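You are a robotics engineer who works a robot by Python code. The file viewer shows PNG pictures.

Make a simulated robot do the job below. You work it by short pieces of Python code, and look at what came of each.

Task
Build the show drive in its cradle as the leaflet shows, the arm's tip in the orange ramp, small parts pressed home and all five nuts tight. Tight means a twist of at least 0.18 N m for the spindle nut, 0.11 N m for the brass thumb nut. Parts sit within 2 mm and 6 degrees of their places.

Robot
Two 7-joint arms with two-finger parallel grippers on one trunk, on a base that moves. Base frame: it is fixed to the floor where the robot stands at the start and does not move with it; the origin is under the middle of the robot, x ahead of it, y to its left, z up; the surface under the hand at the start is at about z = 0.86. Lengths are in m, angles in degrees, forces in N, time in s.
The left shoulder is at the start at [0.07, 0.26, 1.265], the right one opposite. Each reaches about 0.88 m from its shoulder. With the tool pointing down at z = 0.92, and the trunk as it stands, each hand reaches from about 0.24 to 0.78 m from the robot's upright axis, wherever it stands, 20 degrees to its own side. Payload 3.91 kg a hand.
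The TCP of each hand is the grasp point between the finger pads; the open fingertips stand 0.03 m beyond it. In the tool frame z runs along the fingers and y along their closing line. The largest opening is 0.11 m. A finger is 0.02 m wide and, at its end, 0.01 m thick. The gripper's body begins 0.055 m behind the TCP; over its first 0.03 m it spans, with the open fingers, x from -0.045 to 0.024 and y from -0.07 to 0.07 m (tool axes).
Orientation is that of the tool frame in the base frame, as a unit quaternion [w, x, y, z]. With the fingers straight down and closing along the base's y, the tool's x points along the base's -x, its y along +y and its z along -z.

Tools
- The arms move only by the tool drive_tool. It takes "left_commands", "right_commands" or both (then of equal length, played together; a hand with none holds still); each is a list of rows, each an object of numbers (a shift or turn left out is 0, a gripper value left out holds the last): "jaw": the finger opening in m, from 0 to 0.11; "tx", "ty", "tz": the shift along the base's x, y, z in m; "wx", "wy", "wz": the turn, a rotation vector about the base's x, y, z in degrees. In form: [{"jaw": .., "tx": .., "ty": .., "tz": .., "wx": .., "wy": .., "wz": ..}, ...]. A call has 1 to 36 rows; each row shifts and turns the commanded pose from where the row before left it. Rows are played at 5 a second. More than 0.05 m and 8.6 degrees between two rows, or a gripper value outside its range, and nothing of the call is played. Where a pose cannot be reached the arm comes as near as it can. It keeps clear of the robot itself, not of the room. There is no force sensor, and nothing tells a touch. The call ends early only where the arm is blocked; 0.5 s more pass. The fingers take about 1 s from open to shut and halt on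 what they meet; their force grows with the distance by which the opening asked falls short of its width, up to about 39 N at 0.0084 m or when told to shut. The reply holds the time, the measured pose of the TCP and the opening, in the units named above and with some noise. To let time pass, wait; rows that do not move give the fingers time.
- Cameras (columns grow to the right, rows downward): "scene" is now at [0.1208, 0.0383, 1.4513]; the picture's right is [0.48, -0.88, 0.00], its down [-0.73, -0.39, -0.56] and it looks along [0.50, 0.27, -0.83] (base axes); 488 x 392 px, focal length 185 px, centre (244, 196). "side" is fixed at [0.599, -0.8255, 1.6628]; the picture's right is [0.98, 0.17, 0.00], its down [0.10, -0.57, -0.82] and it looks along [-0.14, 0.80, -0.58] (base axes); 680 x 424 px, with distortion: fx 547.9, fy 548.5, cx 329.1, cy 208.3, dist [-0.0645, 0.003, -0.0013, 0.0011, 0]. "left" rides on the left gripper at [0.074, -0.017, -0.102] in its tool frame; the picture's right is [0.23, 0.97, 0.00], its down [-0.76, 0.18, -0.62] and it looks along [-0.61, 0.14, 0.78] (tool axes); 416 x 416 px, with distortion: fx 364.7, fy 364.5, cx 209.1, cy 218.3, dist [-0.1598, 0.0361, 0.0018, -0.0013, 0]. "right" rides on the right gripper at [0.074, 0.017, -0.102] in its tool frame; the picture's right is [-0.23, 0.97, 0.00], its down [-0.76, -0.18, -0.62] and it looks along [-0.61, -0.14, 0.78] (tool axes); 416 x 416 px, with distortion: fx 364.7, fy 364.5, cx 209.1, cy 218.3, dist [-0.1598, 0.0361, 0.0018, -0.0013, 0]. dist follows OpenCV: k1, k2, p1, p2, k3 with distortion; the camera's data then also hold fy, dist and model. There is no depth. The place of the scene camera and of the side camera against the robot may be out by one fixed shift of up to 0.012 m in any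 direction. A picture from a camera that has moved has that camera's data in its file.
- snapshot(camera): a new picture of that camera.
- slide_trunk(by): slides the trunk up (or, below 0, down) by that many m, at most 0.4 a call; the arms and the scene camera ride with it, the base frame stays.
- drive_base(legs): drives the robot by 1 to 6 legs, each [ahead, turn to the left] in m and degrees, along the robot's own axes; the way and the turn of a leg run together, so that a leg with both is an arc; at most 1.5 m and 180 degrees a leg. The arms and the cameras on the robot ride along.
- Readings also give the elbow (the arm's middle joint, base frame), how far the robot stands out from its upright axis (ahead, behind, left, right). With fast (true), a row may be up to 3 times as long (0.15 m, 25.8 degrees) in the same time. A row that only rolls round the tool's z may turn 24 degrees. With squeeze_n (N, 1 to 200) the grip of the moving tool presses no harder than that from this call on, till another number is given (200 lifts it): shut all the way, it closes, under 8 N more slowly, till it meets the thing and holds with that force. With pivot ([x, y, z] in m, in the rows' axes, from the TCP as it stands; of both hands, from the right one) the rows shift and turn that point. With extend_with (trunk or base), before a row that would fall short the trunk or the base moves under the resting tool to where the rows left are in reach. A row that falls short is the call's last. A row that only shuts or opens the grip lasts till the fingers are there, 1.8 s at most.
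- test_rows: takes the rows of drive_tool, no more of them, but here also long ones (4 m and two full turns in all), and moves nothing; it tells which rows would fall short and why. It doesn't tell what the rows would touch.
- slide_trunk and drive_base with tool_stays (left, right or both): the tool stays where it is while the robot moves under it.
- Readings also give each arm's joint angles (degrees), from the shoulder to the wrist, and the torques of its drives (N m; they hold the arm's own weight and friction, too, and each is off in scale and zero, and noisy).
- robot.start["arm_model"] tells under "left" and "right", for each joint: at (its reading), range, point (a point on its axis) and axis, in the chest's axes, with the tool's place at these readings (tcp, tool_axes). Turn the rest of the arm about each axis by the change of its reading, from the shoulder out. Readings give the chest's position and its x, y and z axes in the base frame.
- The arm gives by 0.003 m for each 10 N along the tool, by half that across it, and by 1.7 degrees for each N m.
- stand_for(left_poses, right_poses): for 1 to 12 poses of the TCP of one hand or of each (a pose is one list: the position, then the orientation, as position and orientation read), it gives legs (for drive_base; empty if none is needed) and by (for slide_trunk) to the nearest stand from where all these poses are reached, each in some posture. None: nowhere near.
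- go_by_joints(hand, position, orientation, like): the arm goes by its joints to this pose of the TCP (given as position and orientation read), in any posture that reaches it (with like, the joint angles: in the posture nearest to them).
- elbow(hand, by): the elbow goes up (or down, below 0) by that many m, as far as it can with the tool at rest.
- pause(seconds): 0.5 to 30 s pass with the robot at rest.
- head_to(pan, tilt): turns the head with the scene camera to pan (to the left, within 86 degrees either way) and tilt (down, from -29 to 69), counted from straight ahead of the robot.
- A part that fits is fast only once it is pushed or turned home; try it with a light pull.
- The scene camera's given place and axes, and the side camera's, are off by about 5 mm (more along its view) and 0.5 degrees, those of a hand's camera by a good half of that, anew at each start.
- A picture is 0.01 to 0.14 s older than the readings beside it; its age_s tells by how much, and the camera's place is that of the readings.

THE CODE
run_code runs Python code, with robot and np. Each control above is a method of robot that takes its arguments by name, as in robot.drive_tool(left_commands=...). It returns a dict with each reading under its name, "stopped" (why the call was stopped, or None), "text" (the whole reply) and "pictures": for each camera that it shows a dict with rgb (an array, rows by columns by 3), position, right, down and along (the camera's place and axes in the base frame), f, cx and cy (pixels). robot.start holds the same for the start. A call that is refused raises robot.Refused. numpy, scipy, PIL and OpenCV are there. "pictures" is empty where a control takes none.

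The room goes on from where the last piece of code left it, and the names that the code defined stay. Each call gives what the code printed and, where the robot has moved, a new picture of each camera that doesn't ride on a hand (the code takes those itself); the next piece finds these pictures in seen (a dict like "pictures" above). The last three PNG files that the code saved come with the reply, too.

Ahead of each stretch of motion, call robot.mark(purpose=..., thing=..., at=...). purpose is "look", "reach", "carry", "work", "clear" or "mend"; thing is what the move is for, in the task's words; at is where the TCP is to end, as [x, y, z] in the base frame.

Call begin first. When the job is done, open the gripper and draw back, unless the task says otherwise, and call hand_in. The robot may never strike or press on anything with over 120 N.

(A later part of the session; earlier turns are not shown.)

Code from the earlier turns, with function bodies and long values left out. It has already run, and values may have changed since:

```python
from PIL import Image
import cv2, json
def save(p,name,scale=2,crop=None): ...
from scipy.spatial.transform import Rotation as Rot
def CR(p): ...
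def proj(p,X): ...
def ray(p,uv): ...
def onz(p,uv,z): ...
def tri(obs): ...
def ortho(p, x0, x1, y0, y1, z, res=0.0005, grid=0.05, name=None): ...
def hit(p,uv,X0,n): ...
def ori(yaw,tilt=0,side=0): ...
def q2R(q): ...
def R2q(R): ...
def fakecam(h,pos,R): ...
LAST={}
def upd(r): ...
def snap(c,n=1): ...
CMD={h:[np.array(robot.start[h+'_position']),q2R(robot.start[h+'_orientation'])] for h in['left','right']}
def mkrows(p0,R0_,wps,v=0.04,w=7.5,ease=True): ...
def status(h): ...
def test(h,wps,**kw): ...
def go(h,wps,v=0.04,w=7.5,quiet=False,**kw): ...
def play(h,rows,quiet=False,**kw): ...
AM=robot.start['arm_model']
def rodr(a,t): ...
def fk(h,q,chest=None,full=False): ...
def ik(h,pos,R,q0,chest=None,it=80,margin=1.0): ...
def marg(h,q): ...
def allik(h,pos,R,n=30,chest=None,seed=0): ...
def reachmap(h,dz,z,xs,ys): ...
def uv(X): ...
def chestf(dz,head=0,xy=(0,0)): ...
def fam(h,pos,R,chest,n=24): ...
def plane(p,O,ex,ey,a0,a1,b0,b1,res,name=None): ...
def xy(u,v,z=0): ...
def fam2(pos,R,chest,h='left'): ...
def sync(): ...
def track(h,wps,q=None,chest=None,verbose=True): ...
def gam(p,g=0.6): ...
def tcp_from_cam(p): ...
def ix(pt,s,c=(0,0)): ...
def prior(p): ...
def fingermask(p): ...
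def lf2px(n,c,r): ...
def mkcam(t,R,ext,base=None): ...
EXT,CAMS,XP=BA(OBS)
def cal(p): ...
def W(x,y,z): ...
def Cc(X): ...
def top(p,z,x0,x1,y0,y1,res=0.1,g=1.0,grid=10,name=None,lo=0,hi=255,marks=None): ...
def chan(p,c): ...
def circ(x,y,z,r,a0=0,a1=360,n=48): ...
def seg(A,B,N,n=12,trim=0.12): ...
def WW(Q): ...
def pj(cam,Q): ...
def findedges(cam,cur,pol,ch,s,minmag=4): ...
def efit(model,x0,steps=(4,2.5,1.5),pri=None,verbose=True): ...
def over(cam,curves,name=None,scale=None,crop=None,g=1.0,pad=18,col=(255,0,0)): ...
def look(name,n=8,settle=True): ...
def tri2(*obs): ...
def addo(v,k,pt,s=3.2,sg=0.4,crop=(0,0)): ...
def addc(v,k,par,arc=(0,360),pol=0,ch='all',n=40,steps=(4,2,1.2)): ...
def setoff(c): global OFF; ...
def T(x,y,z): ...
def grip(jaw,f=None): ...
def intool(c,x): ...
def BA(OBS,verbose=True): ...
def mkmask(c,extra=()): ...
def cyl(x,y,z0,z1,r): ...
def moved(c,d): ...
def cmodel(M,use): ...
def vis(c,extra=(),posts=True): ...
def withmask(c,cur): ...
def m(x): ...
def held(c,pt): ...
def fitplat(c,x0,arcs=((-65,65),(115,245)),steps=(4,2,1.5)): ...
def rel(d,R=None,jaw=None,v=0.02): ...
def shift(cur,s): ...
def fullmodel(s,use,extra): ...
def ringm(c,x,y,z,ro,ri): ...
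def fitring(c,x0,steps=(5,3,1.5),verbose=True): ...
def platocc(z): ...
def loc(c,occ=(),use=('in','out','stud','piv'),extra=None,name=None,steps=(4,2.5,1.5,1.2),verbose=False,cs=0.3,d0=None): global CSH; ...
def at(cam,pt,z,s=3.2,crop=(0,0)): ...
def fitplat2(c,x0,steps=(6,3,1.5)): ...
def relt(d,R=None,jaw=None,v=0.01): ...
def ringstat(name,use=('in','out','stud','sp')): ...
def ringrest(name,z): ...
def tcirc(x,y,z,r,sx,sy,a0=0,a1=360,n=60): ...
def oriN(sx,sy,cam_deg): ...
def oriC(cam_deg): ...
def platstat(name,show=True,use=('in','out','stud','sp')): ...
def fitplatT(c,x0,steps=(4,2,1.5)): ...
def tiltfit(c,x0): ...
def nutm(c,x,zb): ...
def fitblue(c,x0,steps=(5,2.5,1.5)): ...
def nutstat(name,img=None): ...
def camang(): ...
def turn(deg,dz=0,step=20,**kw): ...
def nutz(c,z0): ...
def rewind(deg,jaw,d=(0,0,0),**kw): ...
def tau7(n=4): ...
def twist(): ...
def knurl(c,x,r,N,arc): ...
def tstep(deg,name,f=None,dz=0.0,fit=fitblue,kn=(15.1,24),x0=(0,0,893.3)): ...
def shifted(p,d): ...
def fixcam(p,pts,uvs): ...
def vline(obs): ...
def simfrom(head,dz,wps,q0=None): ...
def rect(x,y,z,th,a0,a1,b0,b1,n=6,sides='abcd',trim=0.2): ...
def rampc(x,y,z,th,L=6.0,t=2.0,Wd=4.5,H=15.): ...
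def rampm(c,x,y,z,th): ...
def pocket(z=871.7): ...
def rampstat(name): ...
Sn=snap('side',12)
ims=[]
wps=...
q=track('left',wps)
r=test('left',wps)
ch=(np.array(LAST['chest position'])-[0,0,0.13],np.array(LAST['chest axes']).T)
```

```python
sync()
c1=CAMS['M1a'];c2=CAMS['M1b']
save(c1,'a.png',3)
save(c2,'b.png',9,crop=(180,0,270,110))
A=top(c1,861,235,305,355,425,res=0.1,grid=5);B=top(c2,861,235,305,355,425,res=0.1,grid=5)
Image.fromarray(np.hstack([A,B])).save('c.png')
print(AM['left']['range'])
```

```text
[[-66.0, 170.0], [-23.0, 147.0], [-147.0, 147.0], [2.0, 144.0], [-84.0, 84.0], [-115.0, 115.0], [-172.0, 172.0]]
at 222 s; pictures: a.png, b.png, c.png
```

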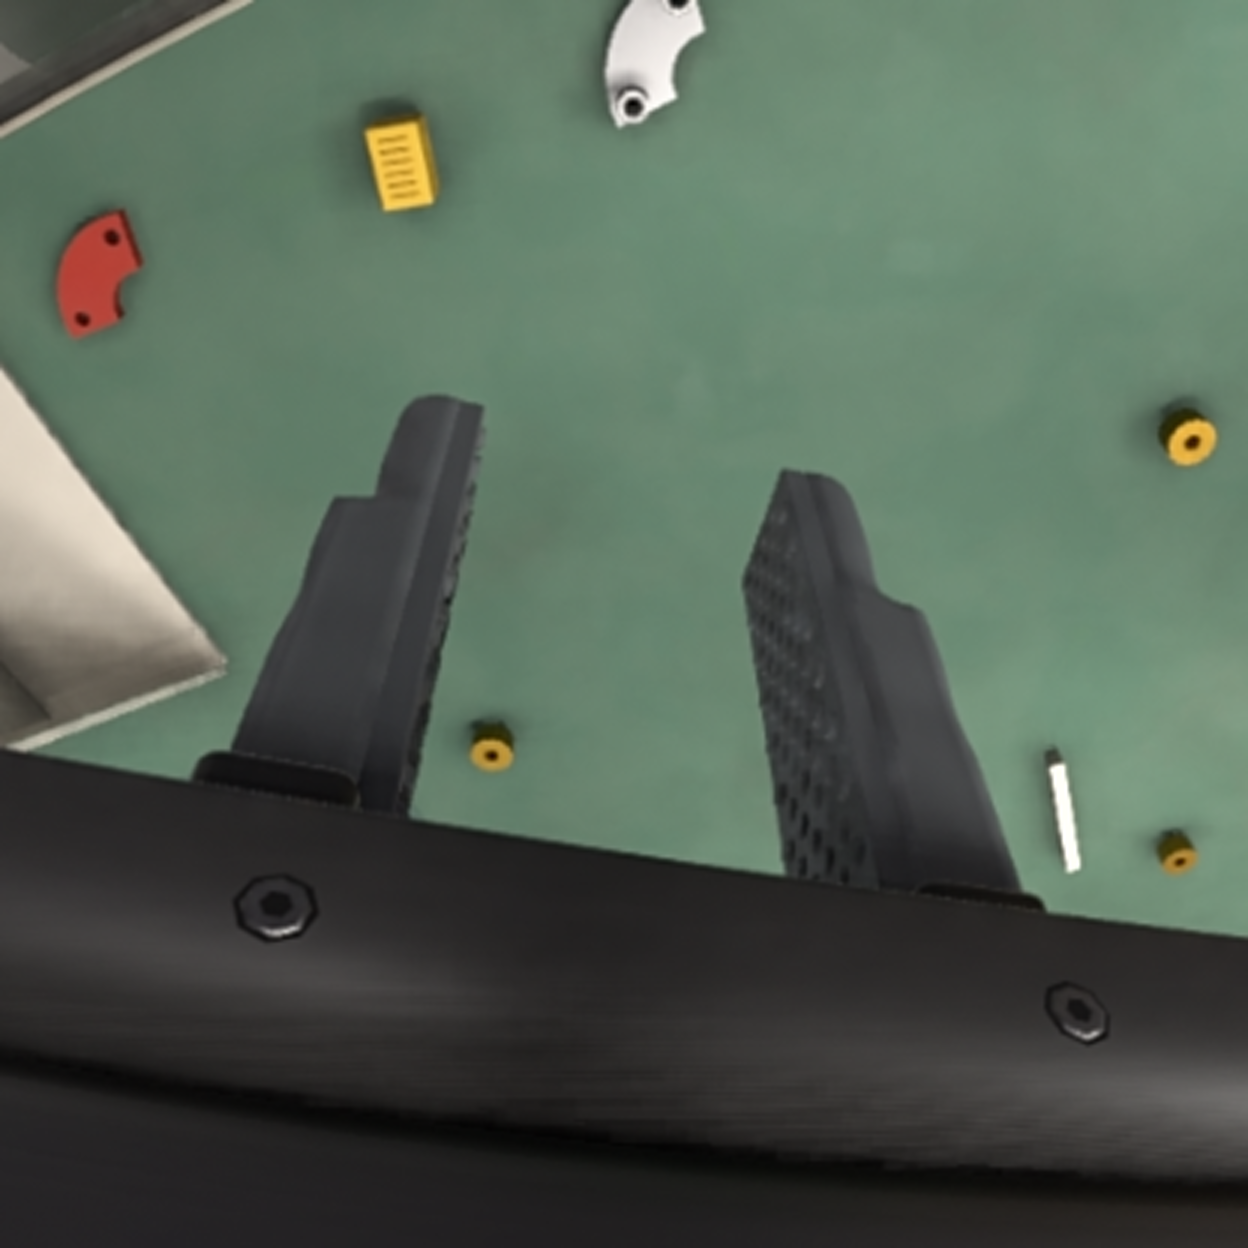

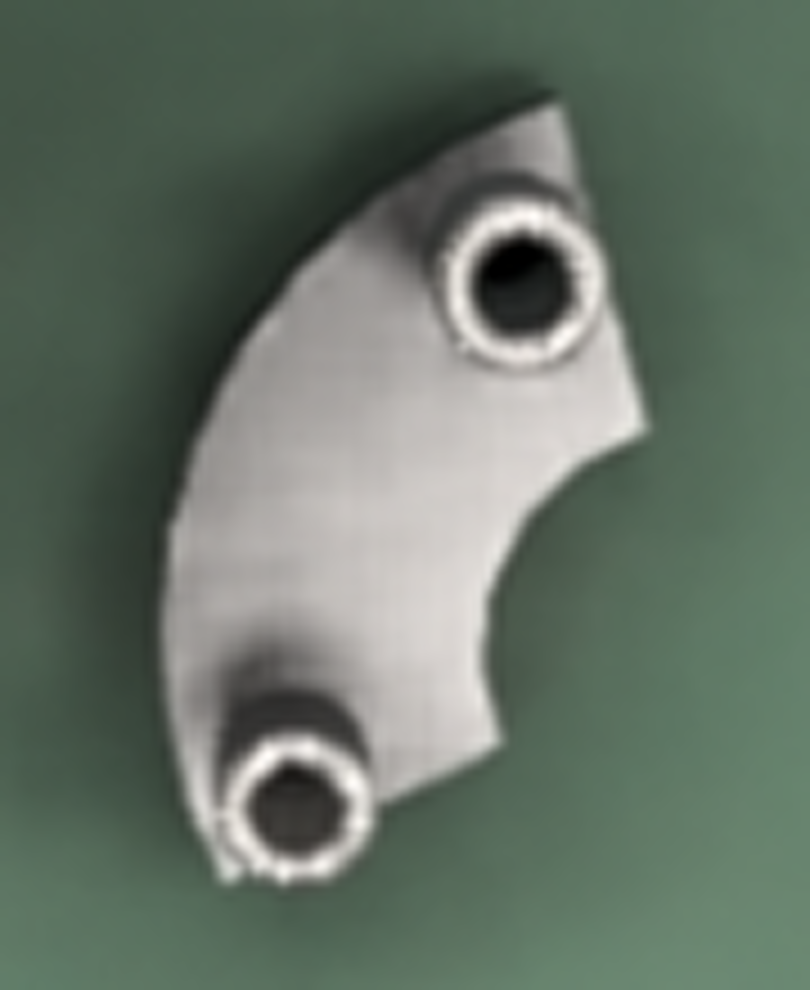

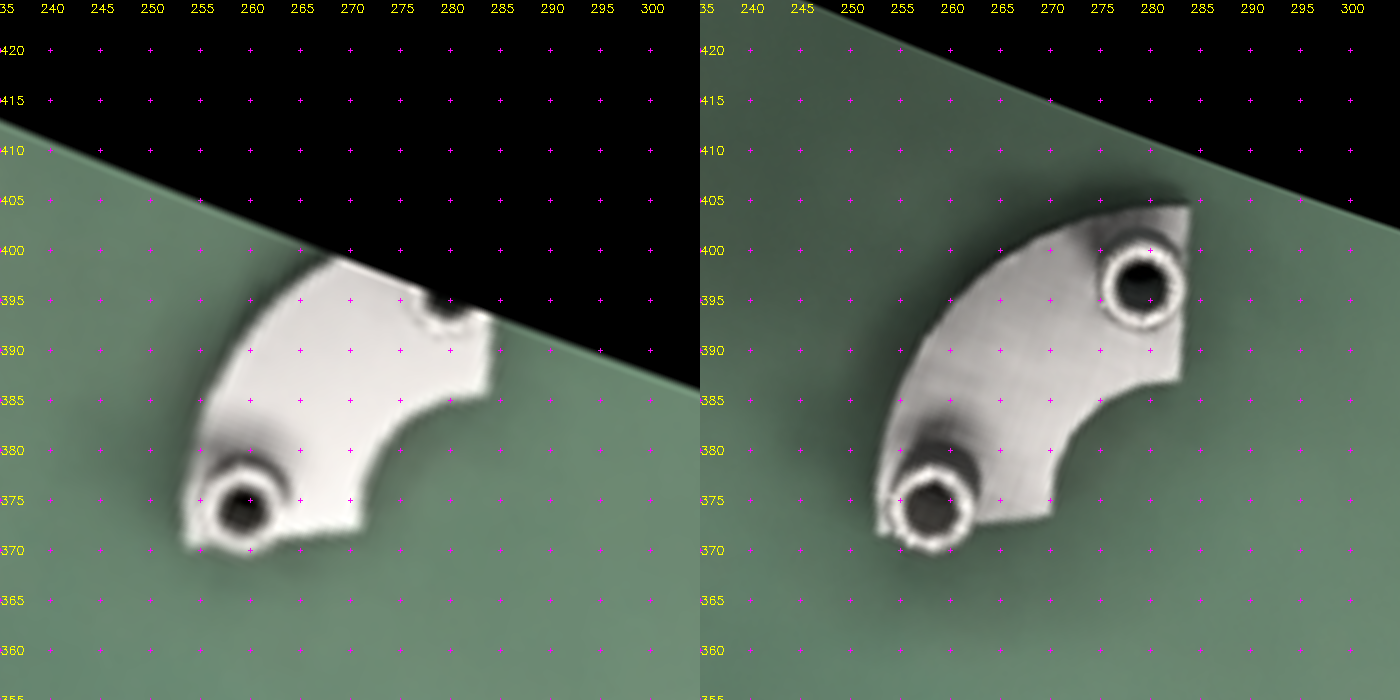

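```python
def pol2(r,a): return np.array([r*np.cos(np.radians(a)),r*np.sin(np.radians(a))])
def magplate(x,y,z,th,ri=12.5,ro=30,ha=50):
    o=np.array([x,y]);P=lambda r,a:np.r_[o+pol2(r,a),z]
    inner=circ(x,y,z,ri,th-ha+8,th+ha-8,12);inner=(inner[0],inner[1],-inner[2])
    return [circ(x,y,z,ro,th-ha+4,th+ha-4,30),inner,seg(P(ri,th+ha),P(ro,th+ha),np.r_[pol2(1,th+ha+90),0],10,0.06),seg(P(ri,th-ha),P(ro,th-ha),np.r_[pol2(1,th-ha-90),0],10,0.06)]
def holes(x,y,th,rh=23.1,ah=40): return [np.array([x,y])+pol2(rh,th+ah),np.array([x,y])+pol2(rh,th-ah)]
c=c2
def m(p):
    x,y,th,ri,ro,ha=p
    cs=magplate(x,y,861.3,th,ri,ro,ha)
    o=np.array([x,y]);P=lambda r,a:np.r_[o+pol2(r,a),861.3]
    return [(c,circ(x,y,861.3,ro,th-ha+25,th+ha-14,30),-1,'r'),(c,cs[1],-1,'r'),(c,seg(P(ri,th+ha),P(19,th+ha),np.r_[pol2(1,th+ha+90),0],8),-1,'r'),(c,seg(P(ri,th-ha),P(18,th-ha),np.r_[pol2(1,th-ha-90),0],8),-1,'r'),(c,seg(P(26.5,th-ha),P(ro,th-ha),np.r_[pol2(1,th-ha-90),0],4),-1,'r')]
p=efit(m,[282.5,374.5,137,12.5,30,49],steps=(3,2,1.5))
def mb(q):
    return [(c,circ(q[0],q[1],q[2],q[3],n=24),1,'r')]
res=[]
for px in [(521,285),(297,808)]:
    for z in(867,869,871):
        x0=at(c,px,z,9,(180,0))
        q=efit(lambda q:[(c,circ(q[0],q[1],z,q[2],n=24),1,'r')],[x0[0],x0[1],2.5],steps=(2,1.5),verbose=False)
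        d=q[:2]-p[:2];print(px,z,q.round(2),'r',np.hypot(*d).round(2),'ang',(np.degrees(np.arctan2(d[1],d[0]))-p[2]).round(1))
over(c,[q_[1] for q_ in m(p)],'a.png',pad=20)
MP=p
# pins in the chassis pictures
Image.fromarray(np.hstack([top(CAMS[k],891.1,55,100,-35,10,res=0.09,grid=5,g=0.6) for k in['R2g','N5b']])).save('b.png')
print(np.hypot(69.95-86.15,-1.95+26.8))
```

```text
fit [282.12 375.08 136.71  11.93  29.33  50.2 ] sd [0.1  0.1  0.17 0.12 0.12 0.33] n [30, 12, 8, 8, 4] med px [0.09, 0.1, 0.1, 0.01, 0.01]
(521, 285) 867 [279.06 397.56   2.62] r 22.69 ang -38.9
(521, 285) 869 [279.03 397.97   2.59] r 23.1 ang -39.0
(521, 285) 871 [279.02 398.37   2.56] r 23.5 ang -39.1
(297, 808) 867 [258.75 376.04   2.68] r 23.39 ang 40.9
(297, 808) 869 [258.96 376.7    2.65] r 23.22 ang 39.3
(297, 808) 871 [259.17 377.35   2.62] r 23.06 ang 37.6
a.png crop (177, 0, 271, 107) scale 9.346
29.664161879277835
at 222 s; pictures: a.png, b.png
```

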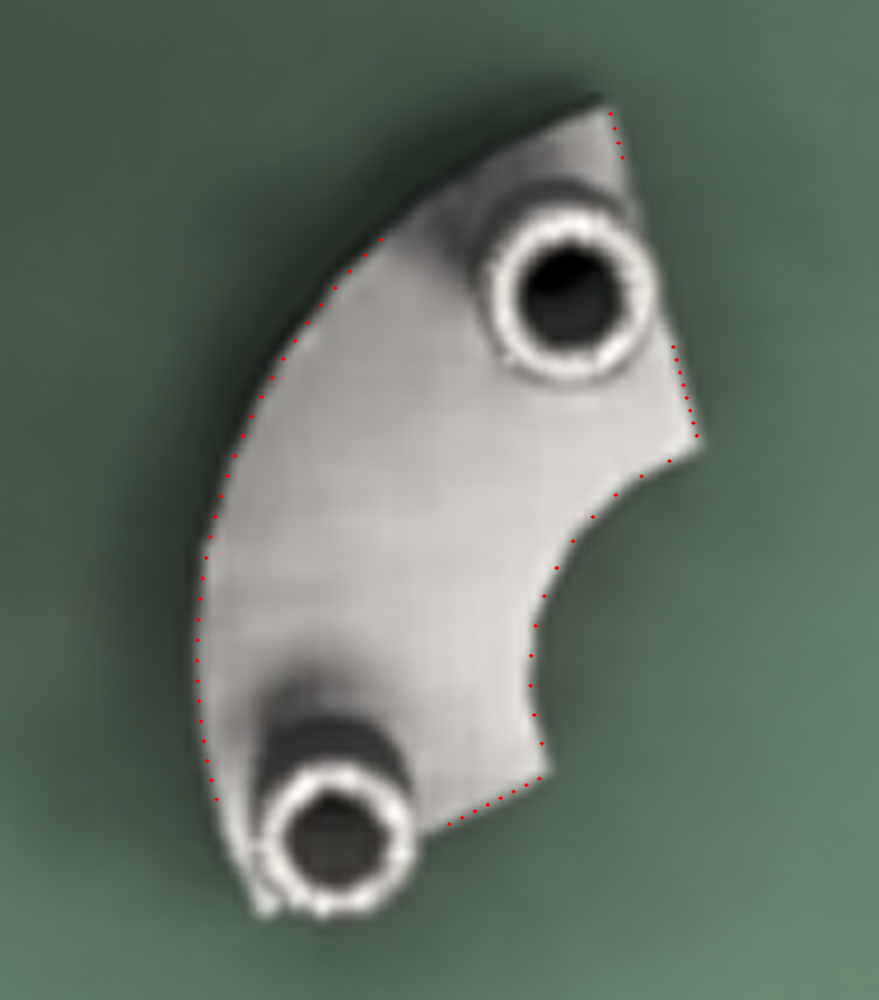

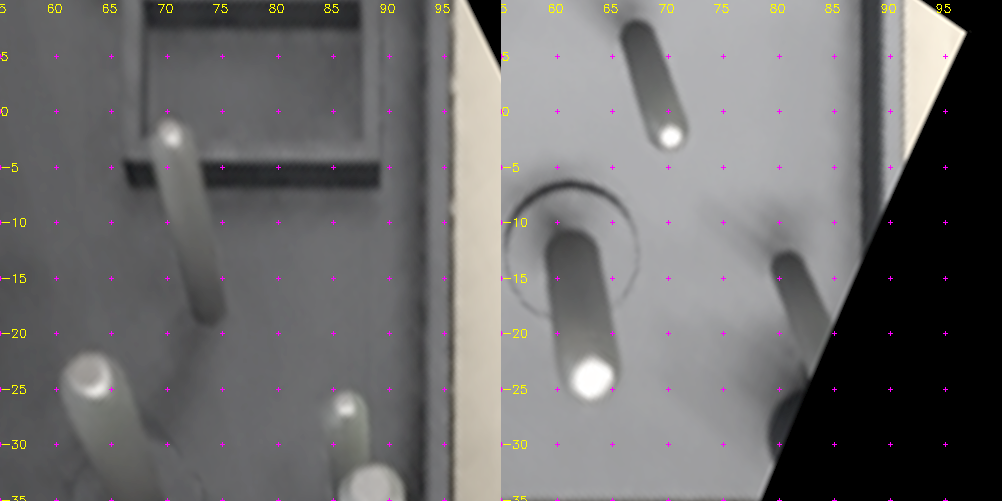

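```python
MA=np.array([259.0,376.7]);ca=88.7
tg=MA-5*pol2(1,ca)
wps=[(W(tg[0],tg[1],904),oriC(ca),0.022,0.01)]
track('left',wps);r=test('left',wps)
if 'every row' in r['text']:
    robot.mark(purpose="reach",thing="lower magnet",at=list(map(float,W(tg[0],tg[1],892.3))))
    go('left',wps,w=7,squeeze_n=200)
    c=look('M1c');save(c,'a.png',3)
    def magm(c,x,y,z,th,s=1.0,bz=8.0):
        ri,ro,ha=11.93*s,29.33*s,50.2;o=np.array([x,y]);P=lambda r,a:np.r_[o+pol2(r,a),z]
        cs=magplate(x,y,z,th,ri,ro,ha);hA,hB=holes(x,y,th,23.15*s,39.1)
        return [(c,circ(x,y,z,ro,th-ha+20,th+ha-20,30),-1,'r'),(c,cs[1],-1,'r'),(c,seg(P(ri,th-ha),P(17,th-ha),np.r_[pol2(1,th-ha-90),0],6),-1,'r'),(c,circ(hA[0],hA[1],z+bz,2.6,n=24),1,'r'),(c,circ(hB[0],hB[1],z+bz,2.6,n=24),1,'r')]
    over(c,[q[1] for q in magm(c,MP[0],MP[1],861.3,MP[2])],'b.png',pad=25)
```

```text
[ 0.74  -0.152  0.906] True [  84.    8. -116.   21.  -74.   22.  -54.] max elbow v -0.032
every row is in reach
STOPPED stopped in row 5 (left hand): the arm was blocked; the commanded pose is now the measured one time_s: 223.9
left_position: [0.767, 0.0567, 0.9248]
left_orientation: [0.03, 0.981, 0.17, 0.086]
left_finger_gap: 0.0213
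left_joint angles: [87.1, 17.0, -105.8, 46.6, -66.2, 5.2, -36.3]
left_joint torques: [31.01, 3.67, 4.82, -3.27, 1.02, -0.59, 0.2]
left_elbow: [0.5061, 0.1493, 1.2367]
right_position: [0.4364, -0.2458, 1.219]
right_orientation: [0.001, 0.014, 1.0, 0.0]
right_finger_gap: 0.1098
right_joint angles: [123.3, 10.3, -84.3, 116.7, -84.3, 34.4, -160.2]
right_joint torques: [17.52, 2.84, 5.96, -3.82, -0.06, 0.12, 0.06]
right_elbow: [0.4318, -0.4874, 1.4723]
left joints allow a turn about the tool's z of: [160.0, -250.0]
trunk travel left (down, up): [-0.774, 0.166]
robot x, y, heading: [0.0565, -0.1818, -1.6]
stands out: [0.769, 0.284, 0.419, 0.364]
chest position: [0.0542, -0.1828, 1.2648]
chest axes: [[0.9996, -0.0267, 0.0024], [0.0267, 0.9996, 0.0004], [-0.0024, -0.0004, 1.0]]
head pan, tilt: [32.0, 52.0]
stopped in row 5 (left hand): the arm was blocked; the commanded pose is now the measured one
left t=223.9 pos [0.767  0.0567 0.9248] err mm [ 18. -40.  19.] rot err [ -1.93 -10.28   2.46] gap 0.0213 q [87.1, 17.0, -105.8, 46.6, -66.2, 5.2, -36.3] tau [31.01, 3.67, 4.82, -3.27, 1.02, -0.59, 0.2]
M1c tcp(chassis mm) [301.2 371.8 921.7] vs cmd [ 13.5 -40.1  17.7] rot [-1.63 -8.56  0.73] gap 0.0213 elbow v -0.032
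b.png crop (73, 48, 189, 159) scale 8.621
at 224 s; pictures: scene, side, a.png, b.png
```

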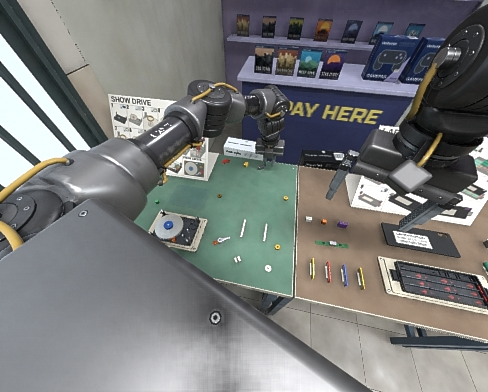

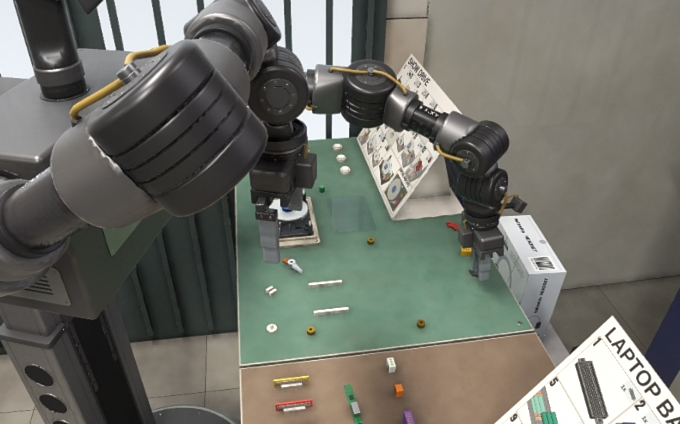

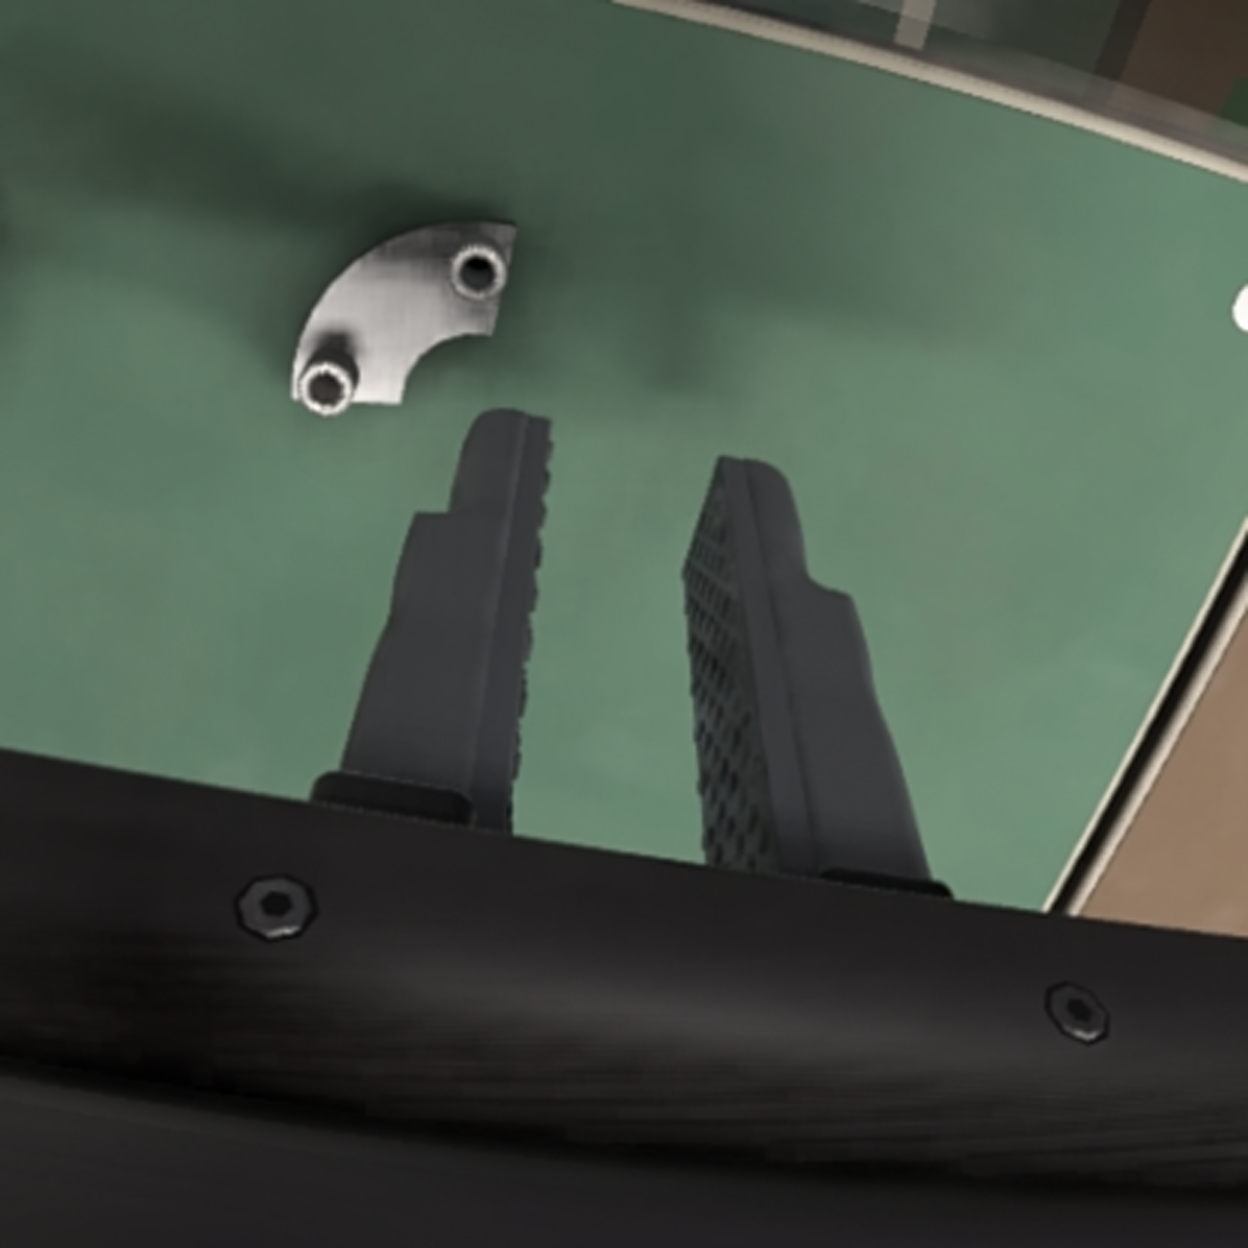

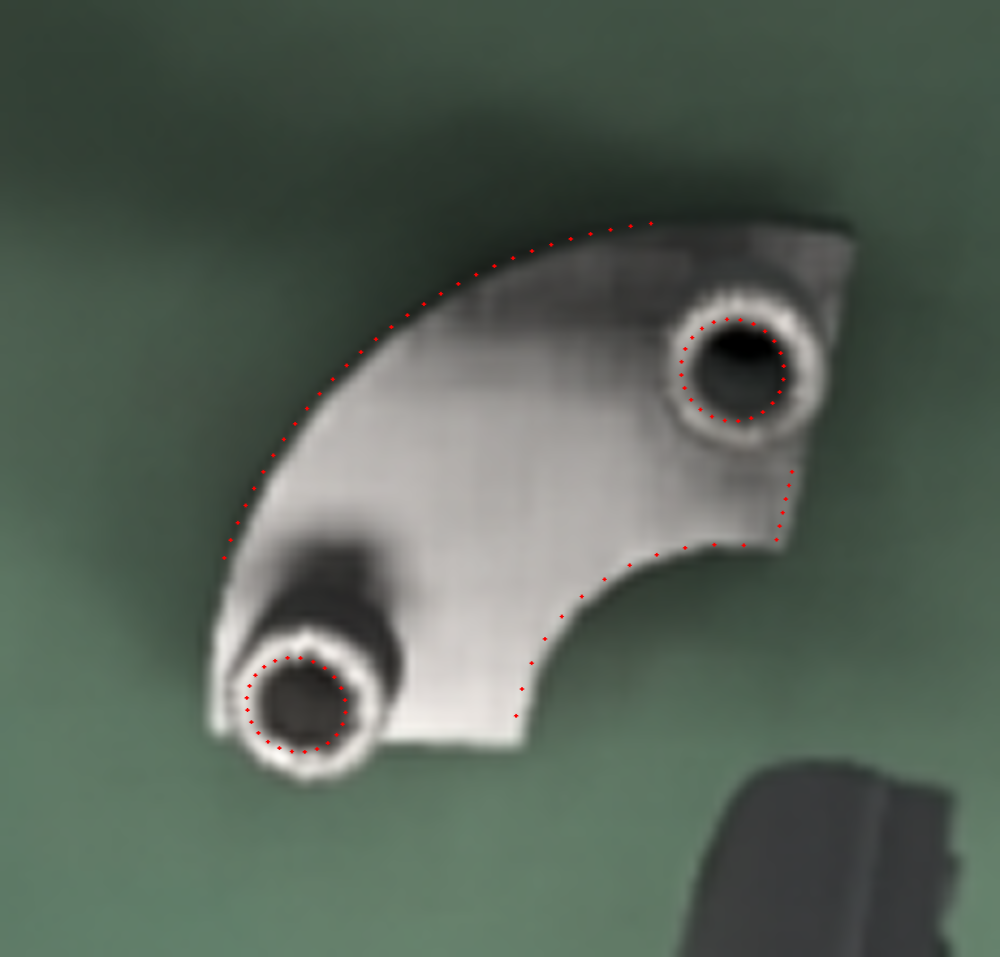

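```python
upd(robot.pause(seconds=0.5));sync();status('left')
def oriT(ca,th): return oriC(ca)@Rot.from_euler('y',th,degrees=True).as_matrix()
def tcpfor(P,R,pt): return W(*P)-R@np.array(pt,float)*1e-3
RM=oriT(88.7,8)
pg=tcpfor((259.2,376.5,861.3),RM,(2,0,32))
wps=[(pg+[0,0,0.012],RM,None,0.012)]
track('left',wps);r=test('left',wps)
if 'every row' in r['text']:
    robot.mark(purpose="reach",thing="lower magnet",at=list(map(float,pg)))
    go('left',wps,w=4,squeeze_n=200)
    c=look('M1d');save(c,'a.png',3)
    over(c,[q[1] for q in magm(c,MP[0],MP[1],861.3,MP[2])],'b.png',pad=25)
```

```text
left t=224.9 pos [0.7627 0.0564 0.9225] err mm [0. 0. 0.] rot err [0. 0. 0.] gap 0.0213 q [87.0, 16.2, -106.5, 44.7, -67.4, 6.9, -38.9] tau [28.56, 5.85, 2.65, -5.0, 1.06, -0.46, -0.01]
[ 0.738 -0.153  0.907] True [  86.   20. -108.   49.  -68.    4.  -40.] max elbow v -0.007
every row is in reach
left t=226.1 pos [0.7456 0.0993 0.9048] err mm [-1.9  3.3 -1.7] rot err [-0.09  1.27 -0.48] gap 0.0213 q [86.3, 19.2, -108.9, 46.9, -68.5, 5.9, -41.1] tau [26.86, 4.34, 2.93, -3.76, 0.53, -0.16, 0.04]
M1d tcp(chassis mm) [254.9 368.2 903.7] vs cmd [-3.   3.4 -1. ] rot [-0.24  1.52 -0.18] gap 0.0213 elbow v -0.009
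b.png crop (182, 68, 308, 182) scale 7.937
at 227 s; pictures: scene, side, a.png, b.png
```

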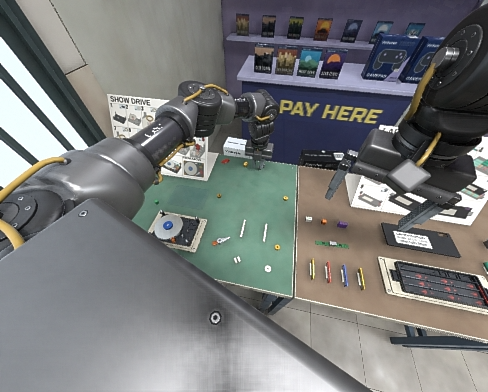

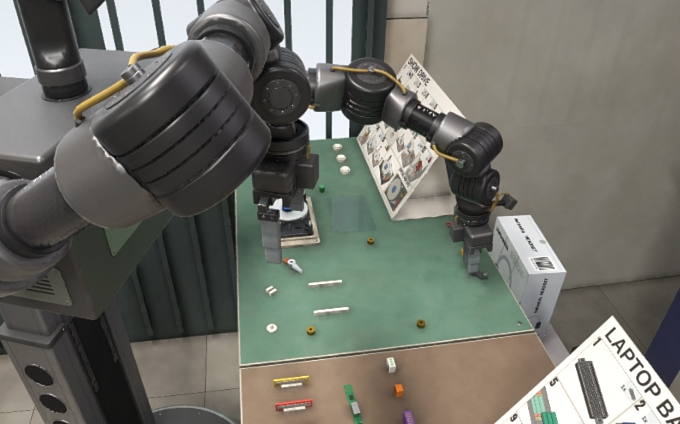

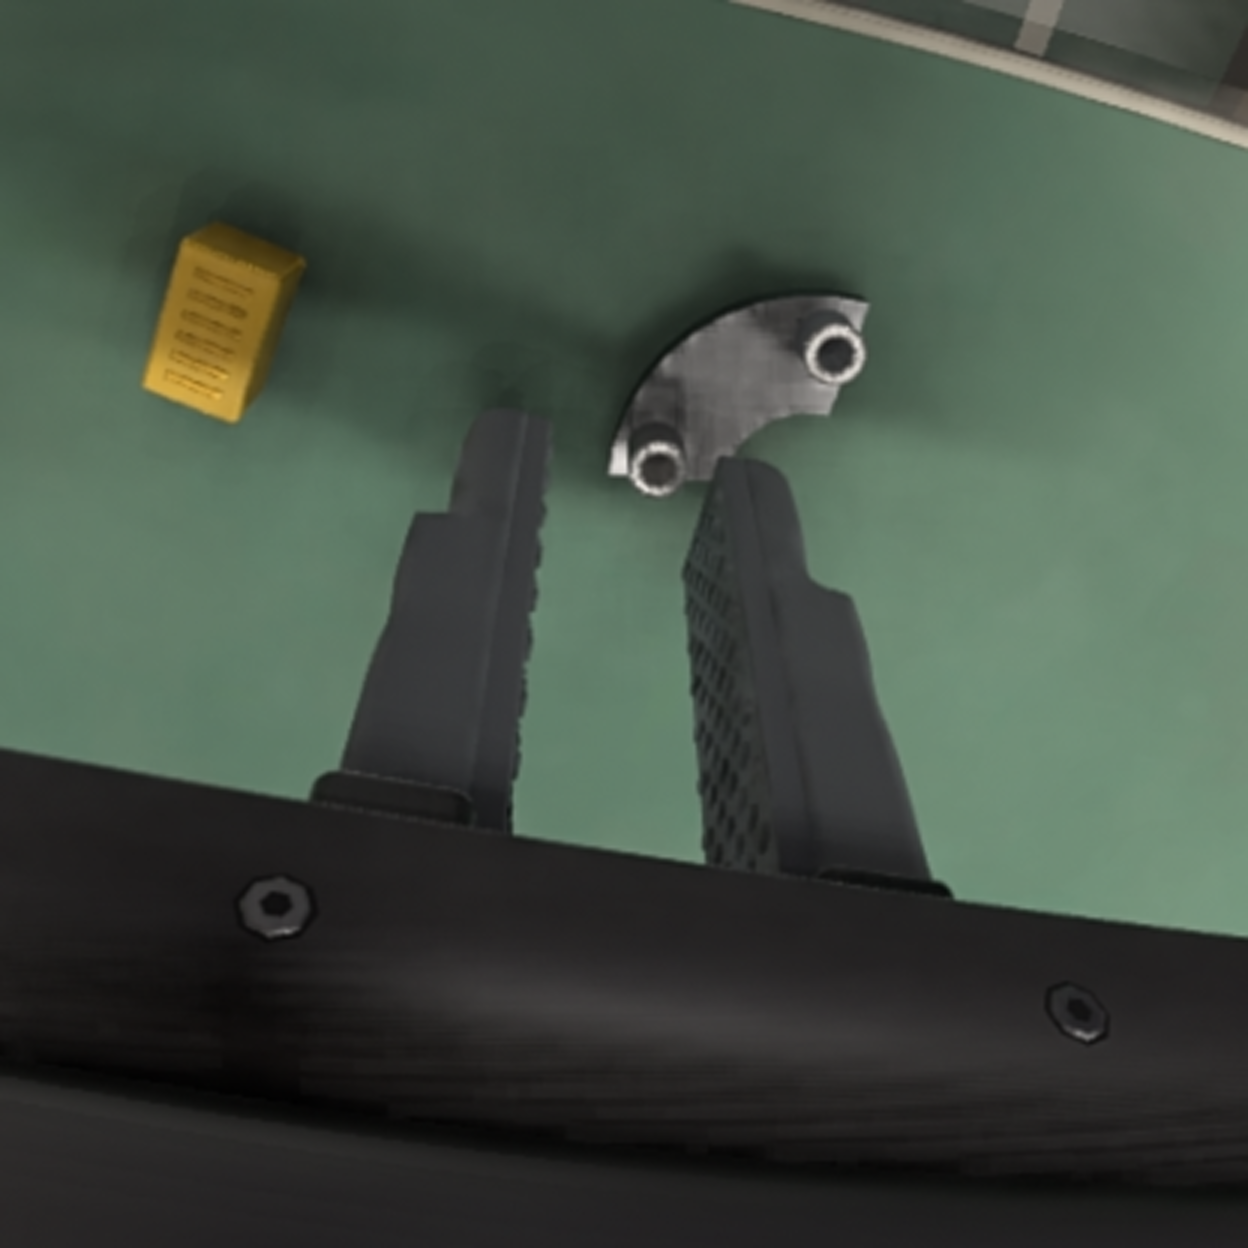

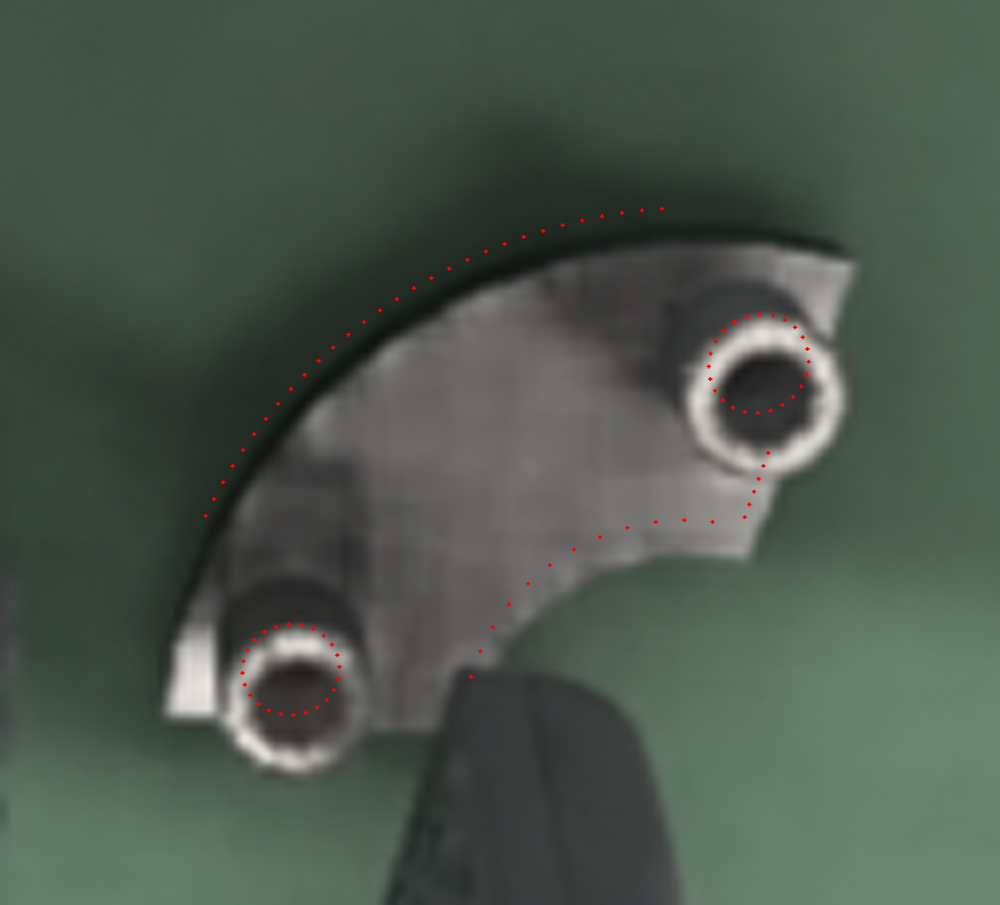

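```python
for k in ['M1a','M1b','M1c','M1d','L0','L1']:
    print(k,'camera at',Cc(CAMS[k]['position'])[0].round(1))
Sn=snap('side',16);Cn=snap('scene',16)
def enh(im,lo,hi): return (255*np.clip((im.astype(float)-lo)/(hi-lo),0,1)).astype(np.uint8)
save(enh(Sn['rgb'],40,200),'a.png',3,crop=(330,0,680,424))
save(enh(Cn['rgb'],10,170),'b.png',4,crop=(120,30,420,230))
A=cv2.resize(gam(CAMS['M1c'],0.6)[0:90,200:416],None,fx=5,fy=5,interpolation=cv2.INTER_CUBIC);B=cv2.resize(gam(CAMS['M1d'],0.6)[0:90,200:416],None,fx=5,fy=5,interpolation=cv2.INTER_CUBIC);C=cv2.resize(gam(CAMS['M1a'],0.6)[0:90,0:216],None,fx=5,fy=5,interpolation=cv2.INTER_CUBIC)
Image.fromarray(np.vstack([A,B,C])).save('c.png')
```

```text
M1a camera at [ 276.9  431.9 1169.6]
M1b camera at [ 277.5  432.9 1041.1]
M1c camera at [ 277.3  433.1 1032.2]
M1d camera at [ 240.1  432.  1014.5]
L0 camera at [  33.6  161.9 1183.7]
L1 camera at [ 105.6  126.7 1263.4]
at 227 s; pictures: a.png, b.png, c.png
```

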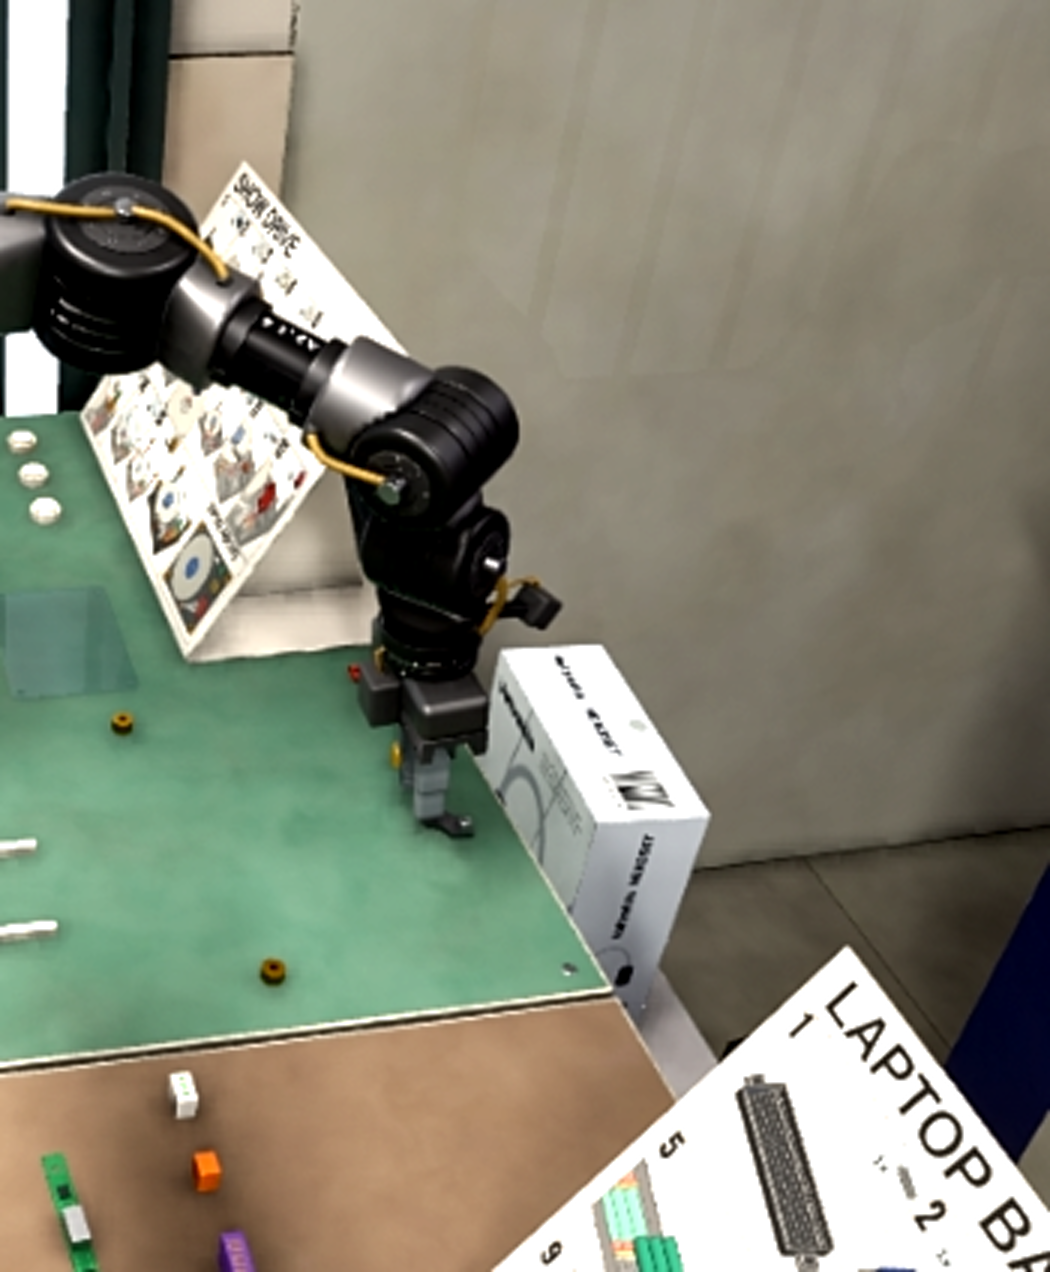

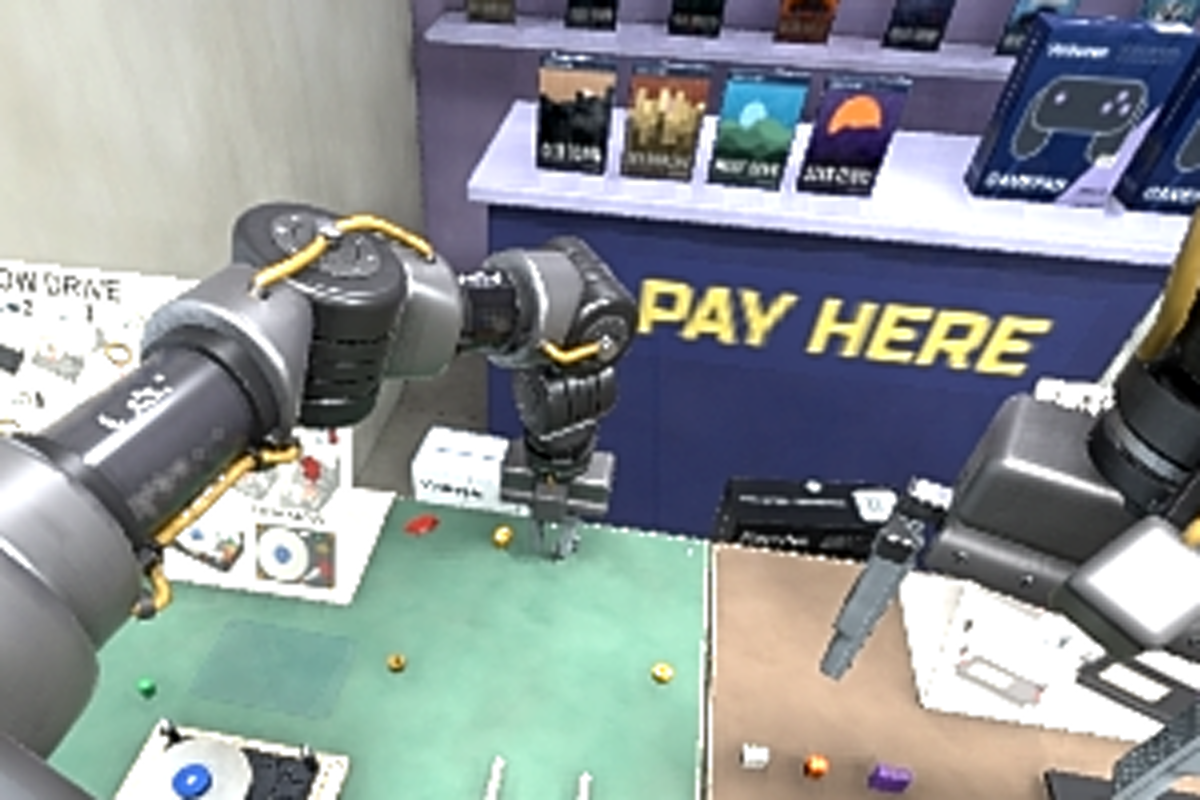

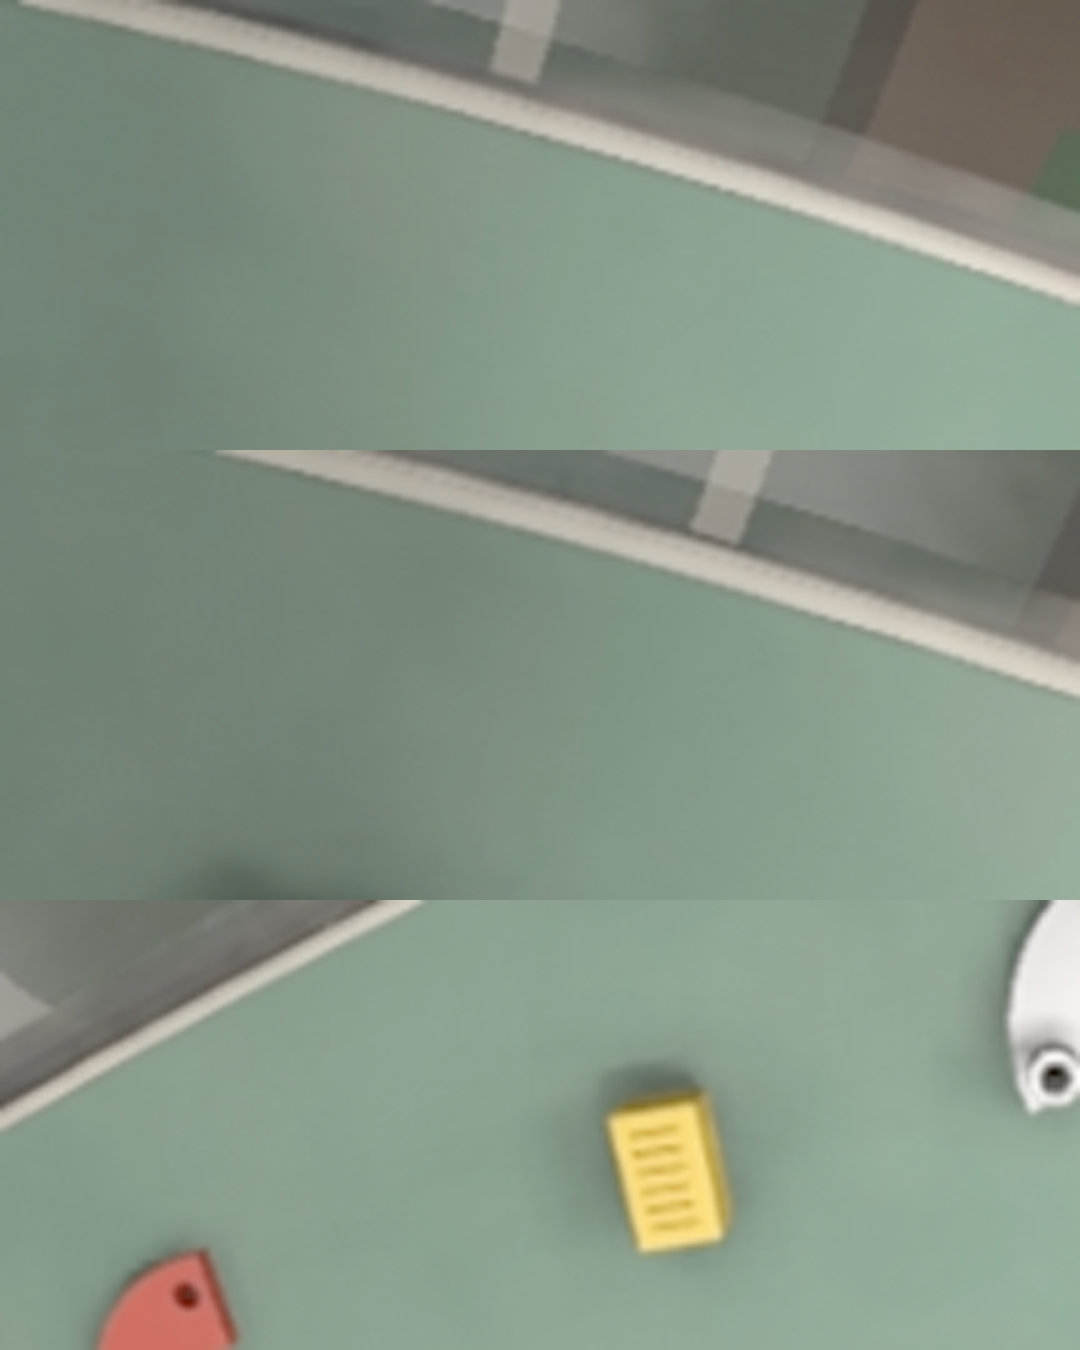

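```python
print('camera body far point',[Cc(Sn['position']+ray(Sn,(516.7,201.7))[0]*t)[0].round(0) for t in (1.0,1.05,1.1,1.15,1.2)])
CMD['left'][0]=CMD['left'][0]+np.array([4.3,0.3,2.3])*1e-3
CMD['left'][1]=Rot.from_rotvec([-0.3,-1.72,1.73],degrees=True).as_matrix()@CMD['left'][1]
RM=oriT(88.7,15)
pg=tcpfor((259.2,375.5,861.3),RM,(-1,0,32.3))
wps=[(pg+[0,0,0.012],RM,None,0.004)]
print('camera would be at',Cc(wps[0][0]+RM@np.array([0.074,-0.017,-0.102]))[0]);track('left',wps)
robot.mark(purpose="mend",thing="hand camera off the glass pane, above the lower magnet",at=list(map(float,wps[0][0])))
go('left',wps,w=2.5)
c=look('M1e');print('camera at',Cc(c['position'])[0].round(1),LAST['left_joint torques']);save(c,'a.png',3)
over(c,[q[1] for q in magm(c,MP[0],MP[1],861.3,MP[2])],'b.png',pad=25)
```

```text
camera body far point [array([ 364.,  374., 1124.]), array([ 328.,  395., 1098.]), array([ 292.,  417., 1071.]), array([ 255.,  439., 1044.]), array([ 219.,  461., 1017.])]
camera would be at [ 243.0593487   413.56102411 1022.43526685]
[ 0.736 -0.153  0.907] True [  86.   25. -106.   62.  -65.   -7.  -33.] max elbow v 0.025
left t=227.7 pos [0.7377 0.0997 0.9013] err mm [-7.9  4.3 -5.3] rot err [-0.7   5.65 -1.63] gap 0.0213 q [86.2, 23.0, -107.5, 56.6, -67.1, -0.7, -37.2] tau [26.96, 2.36, 4.62, -1.45, 0.33, -0.21, -0.05]
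M1e tcp(chassis mm) [252.1 361.8 898.9] vs cmd [-8.2  4.6 -5.8] rot [-0.7   5.65 -1.63] gap 0.0213 elbow v 0.011
camera at [ 240.1  420.1 1013. ] [27.34, 1.54, 4.28, -1.75, 0.25, -0.18, -0.09]
b.png crop (190, 59, 319, 176) scale 7.752
at 228 s; pictures: scene, side, a.png, b.png
```

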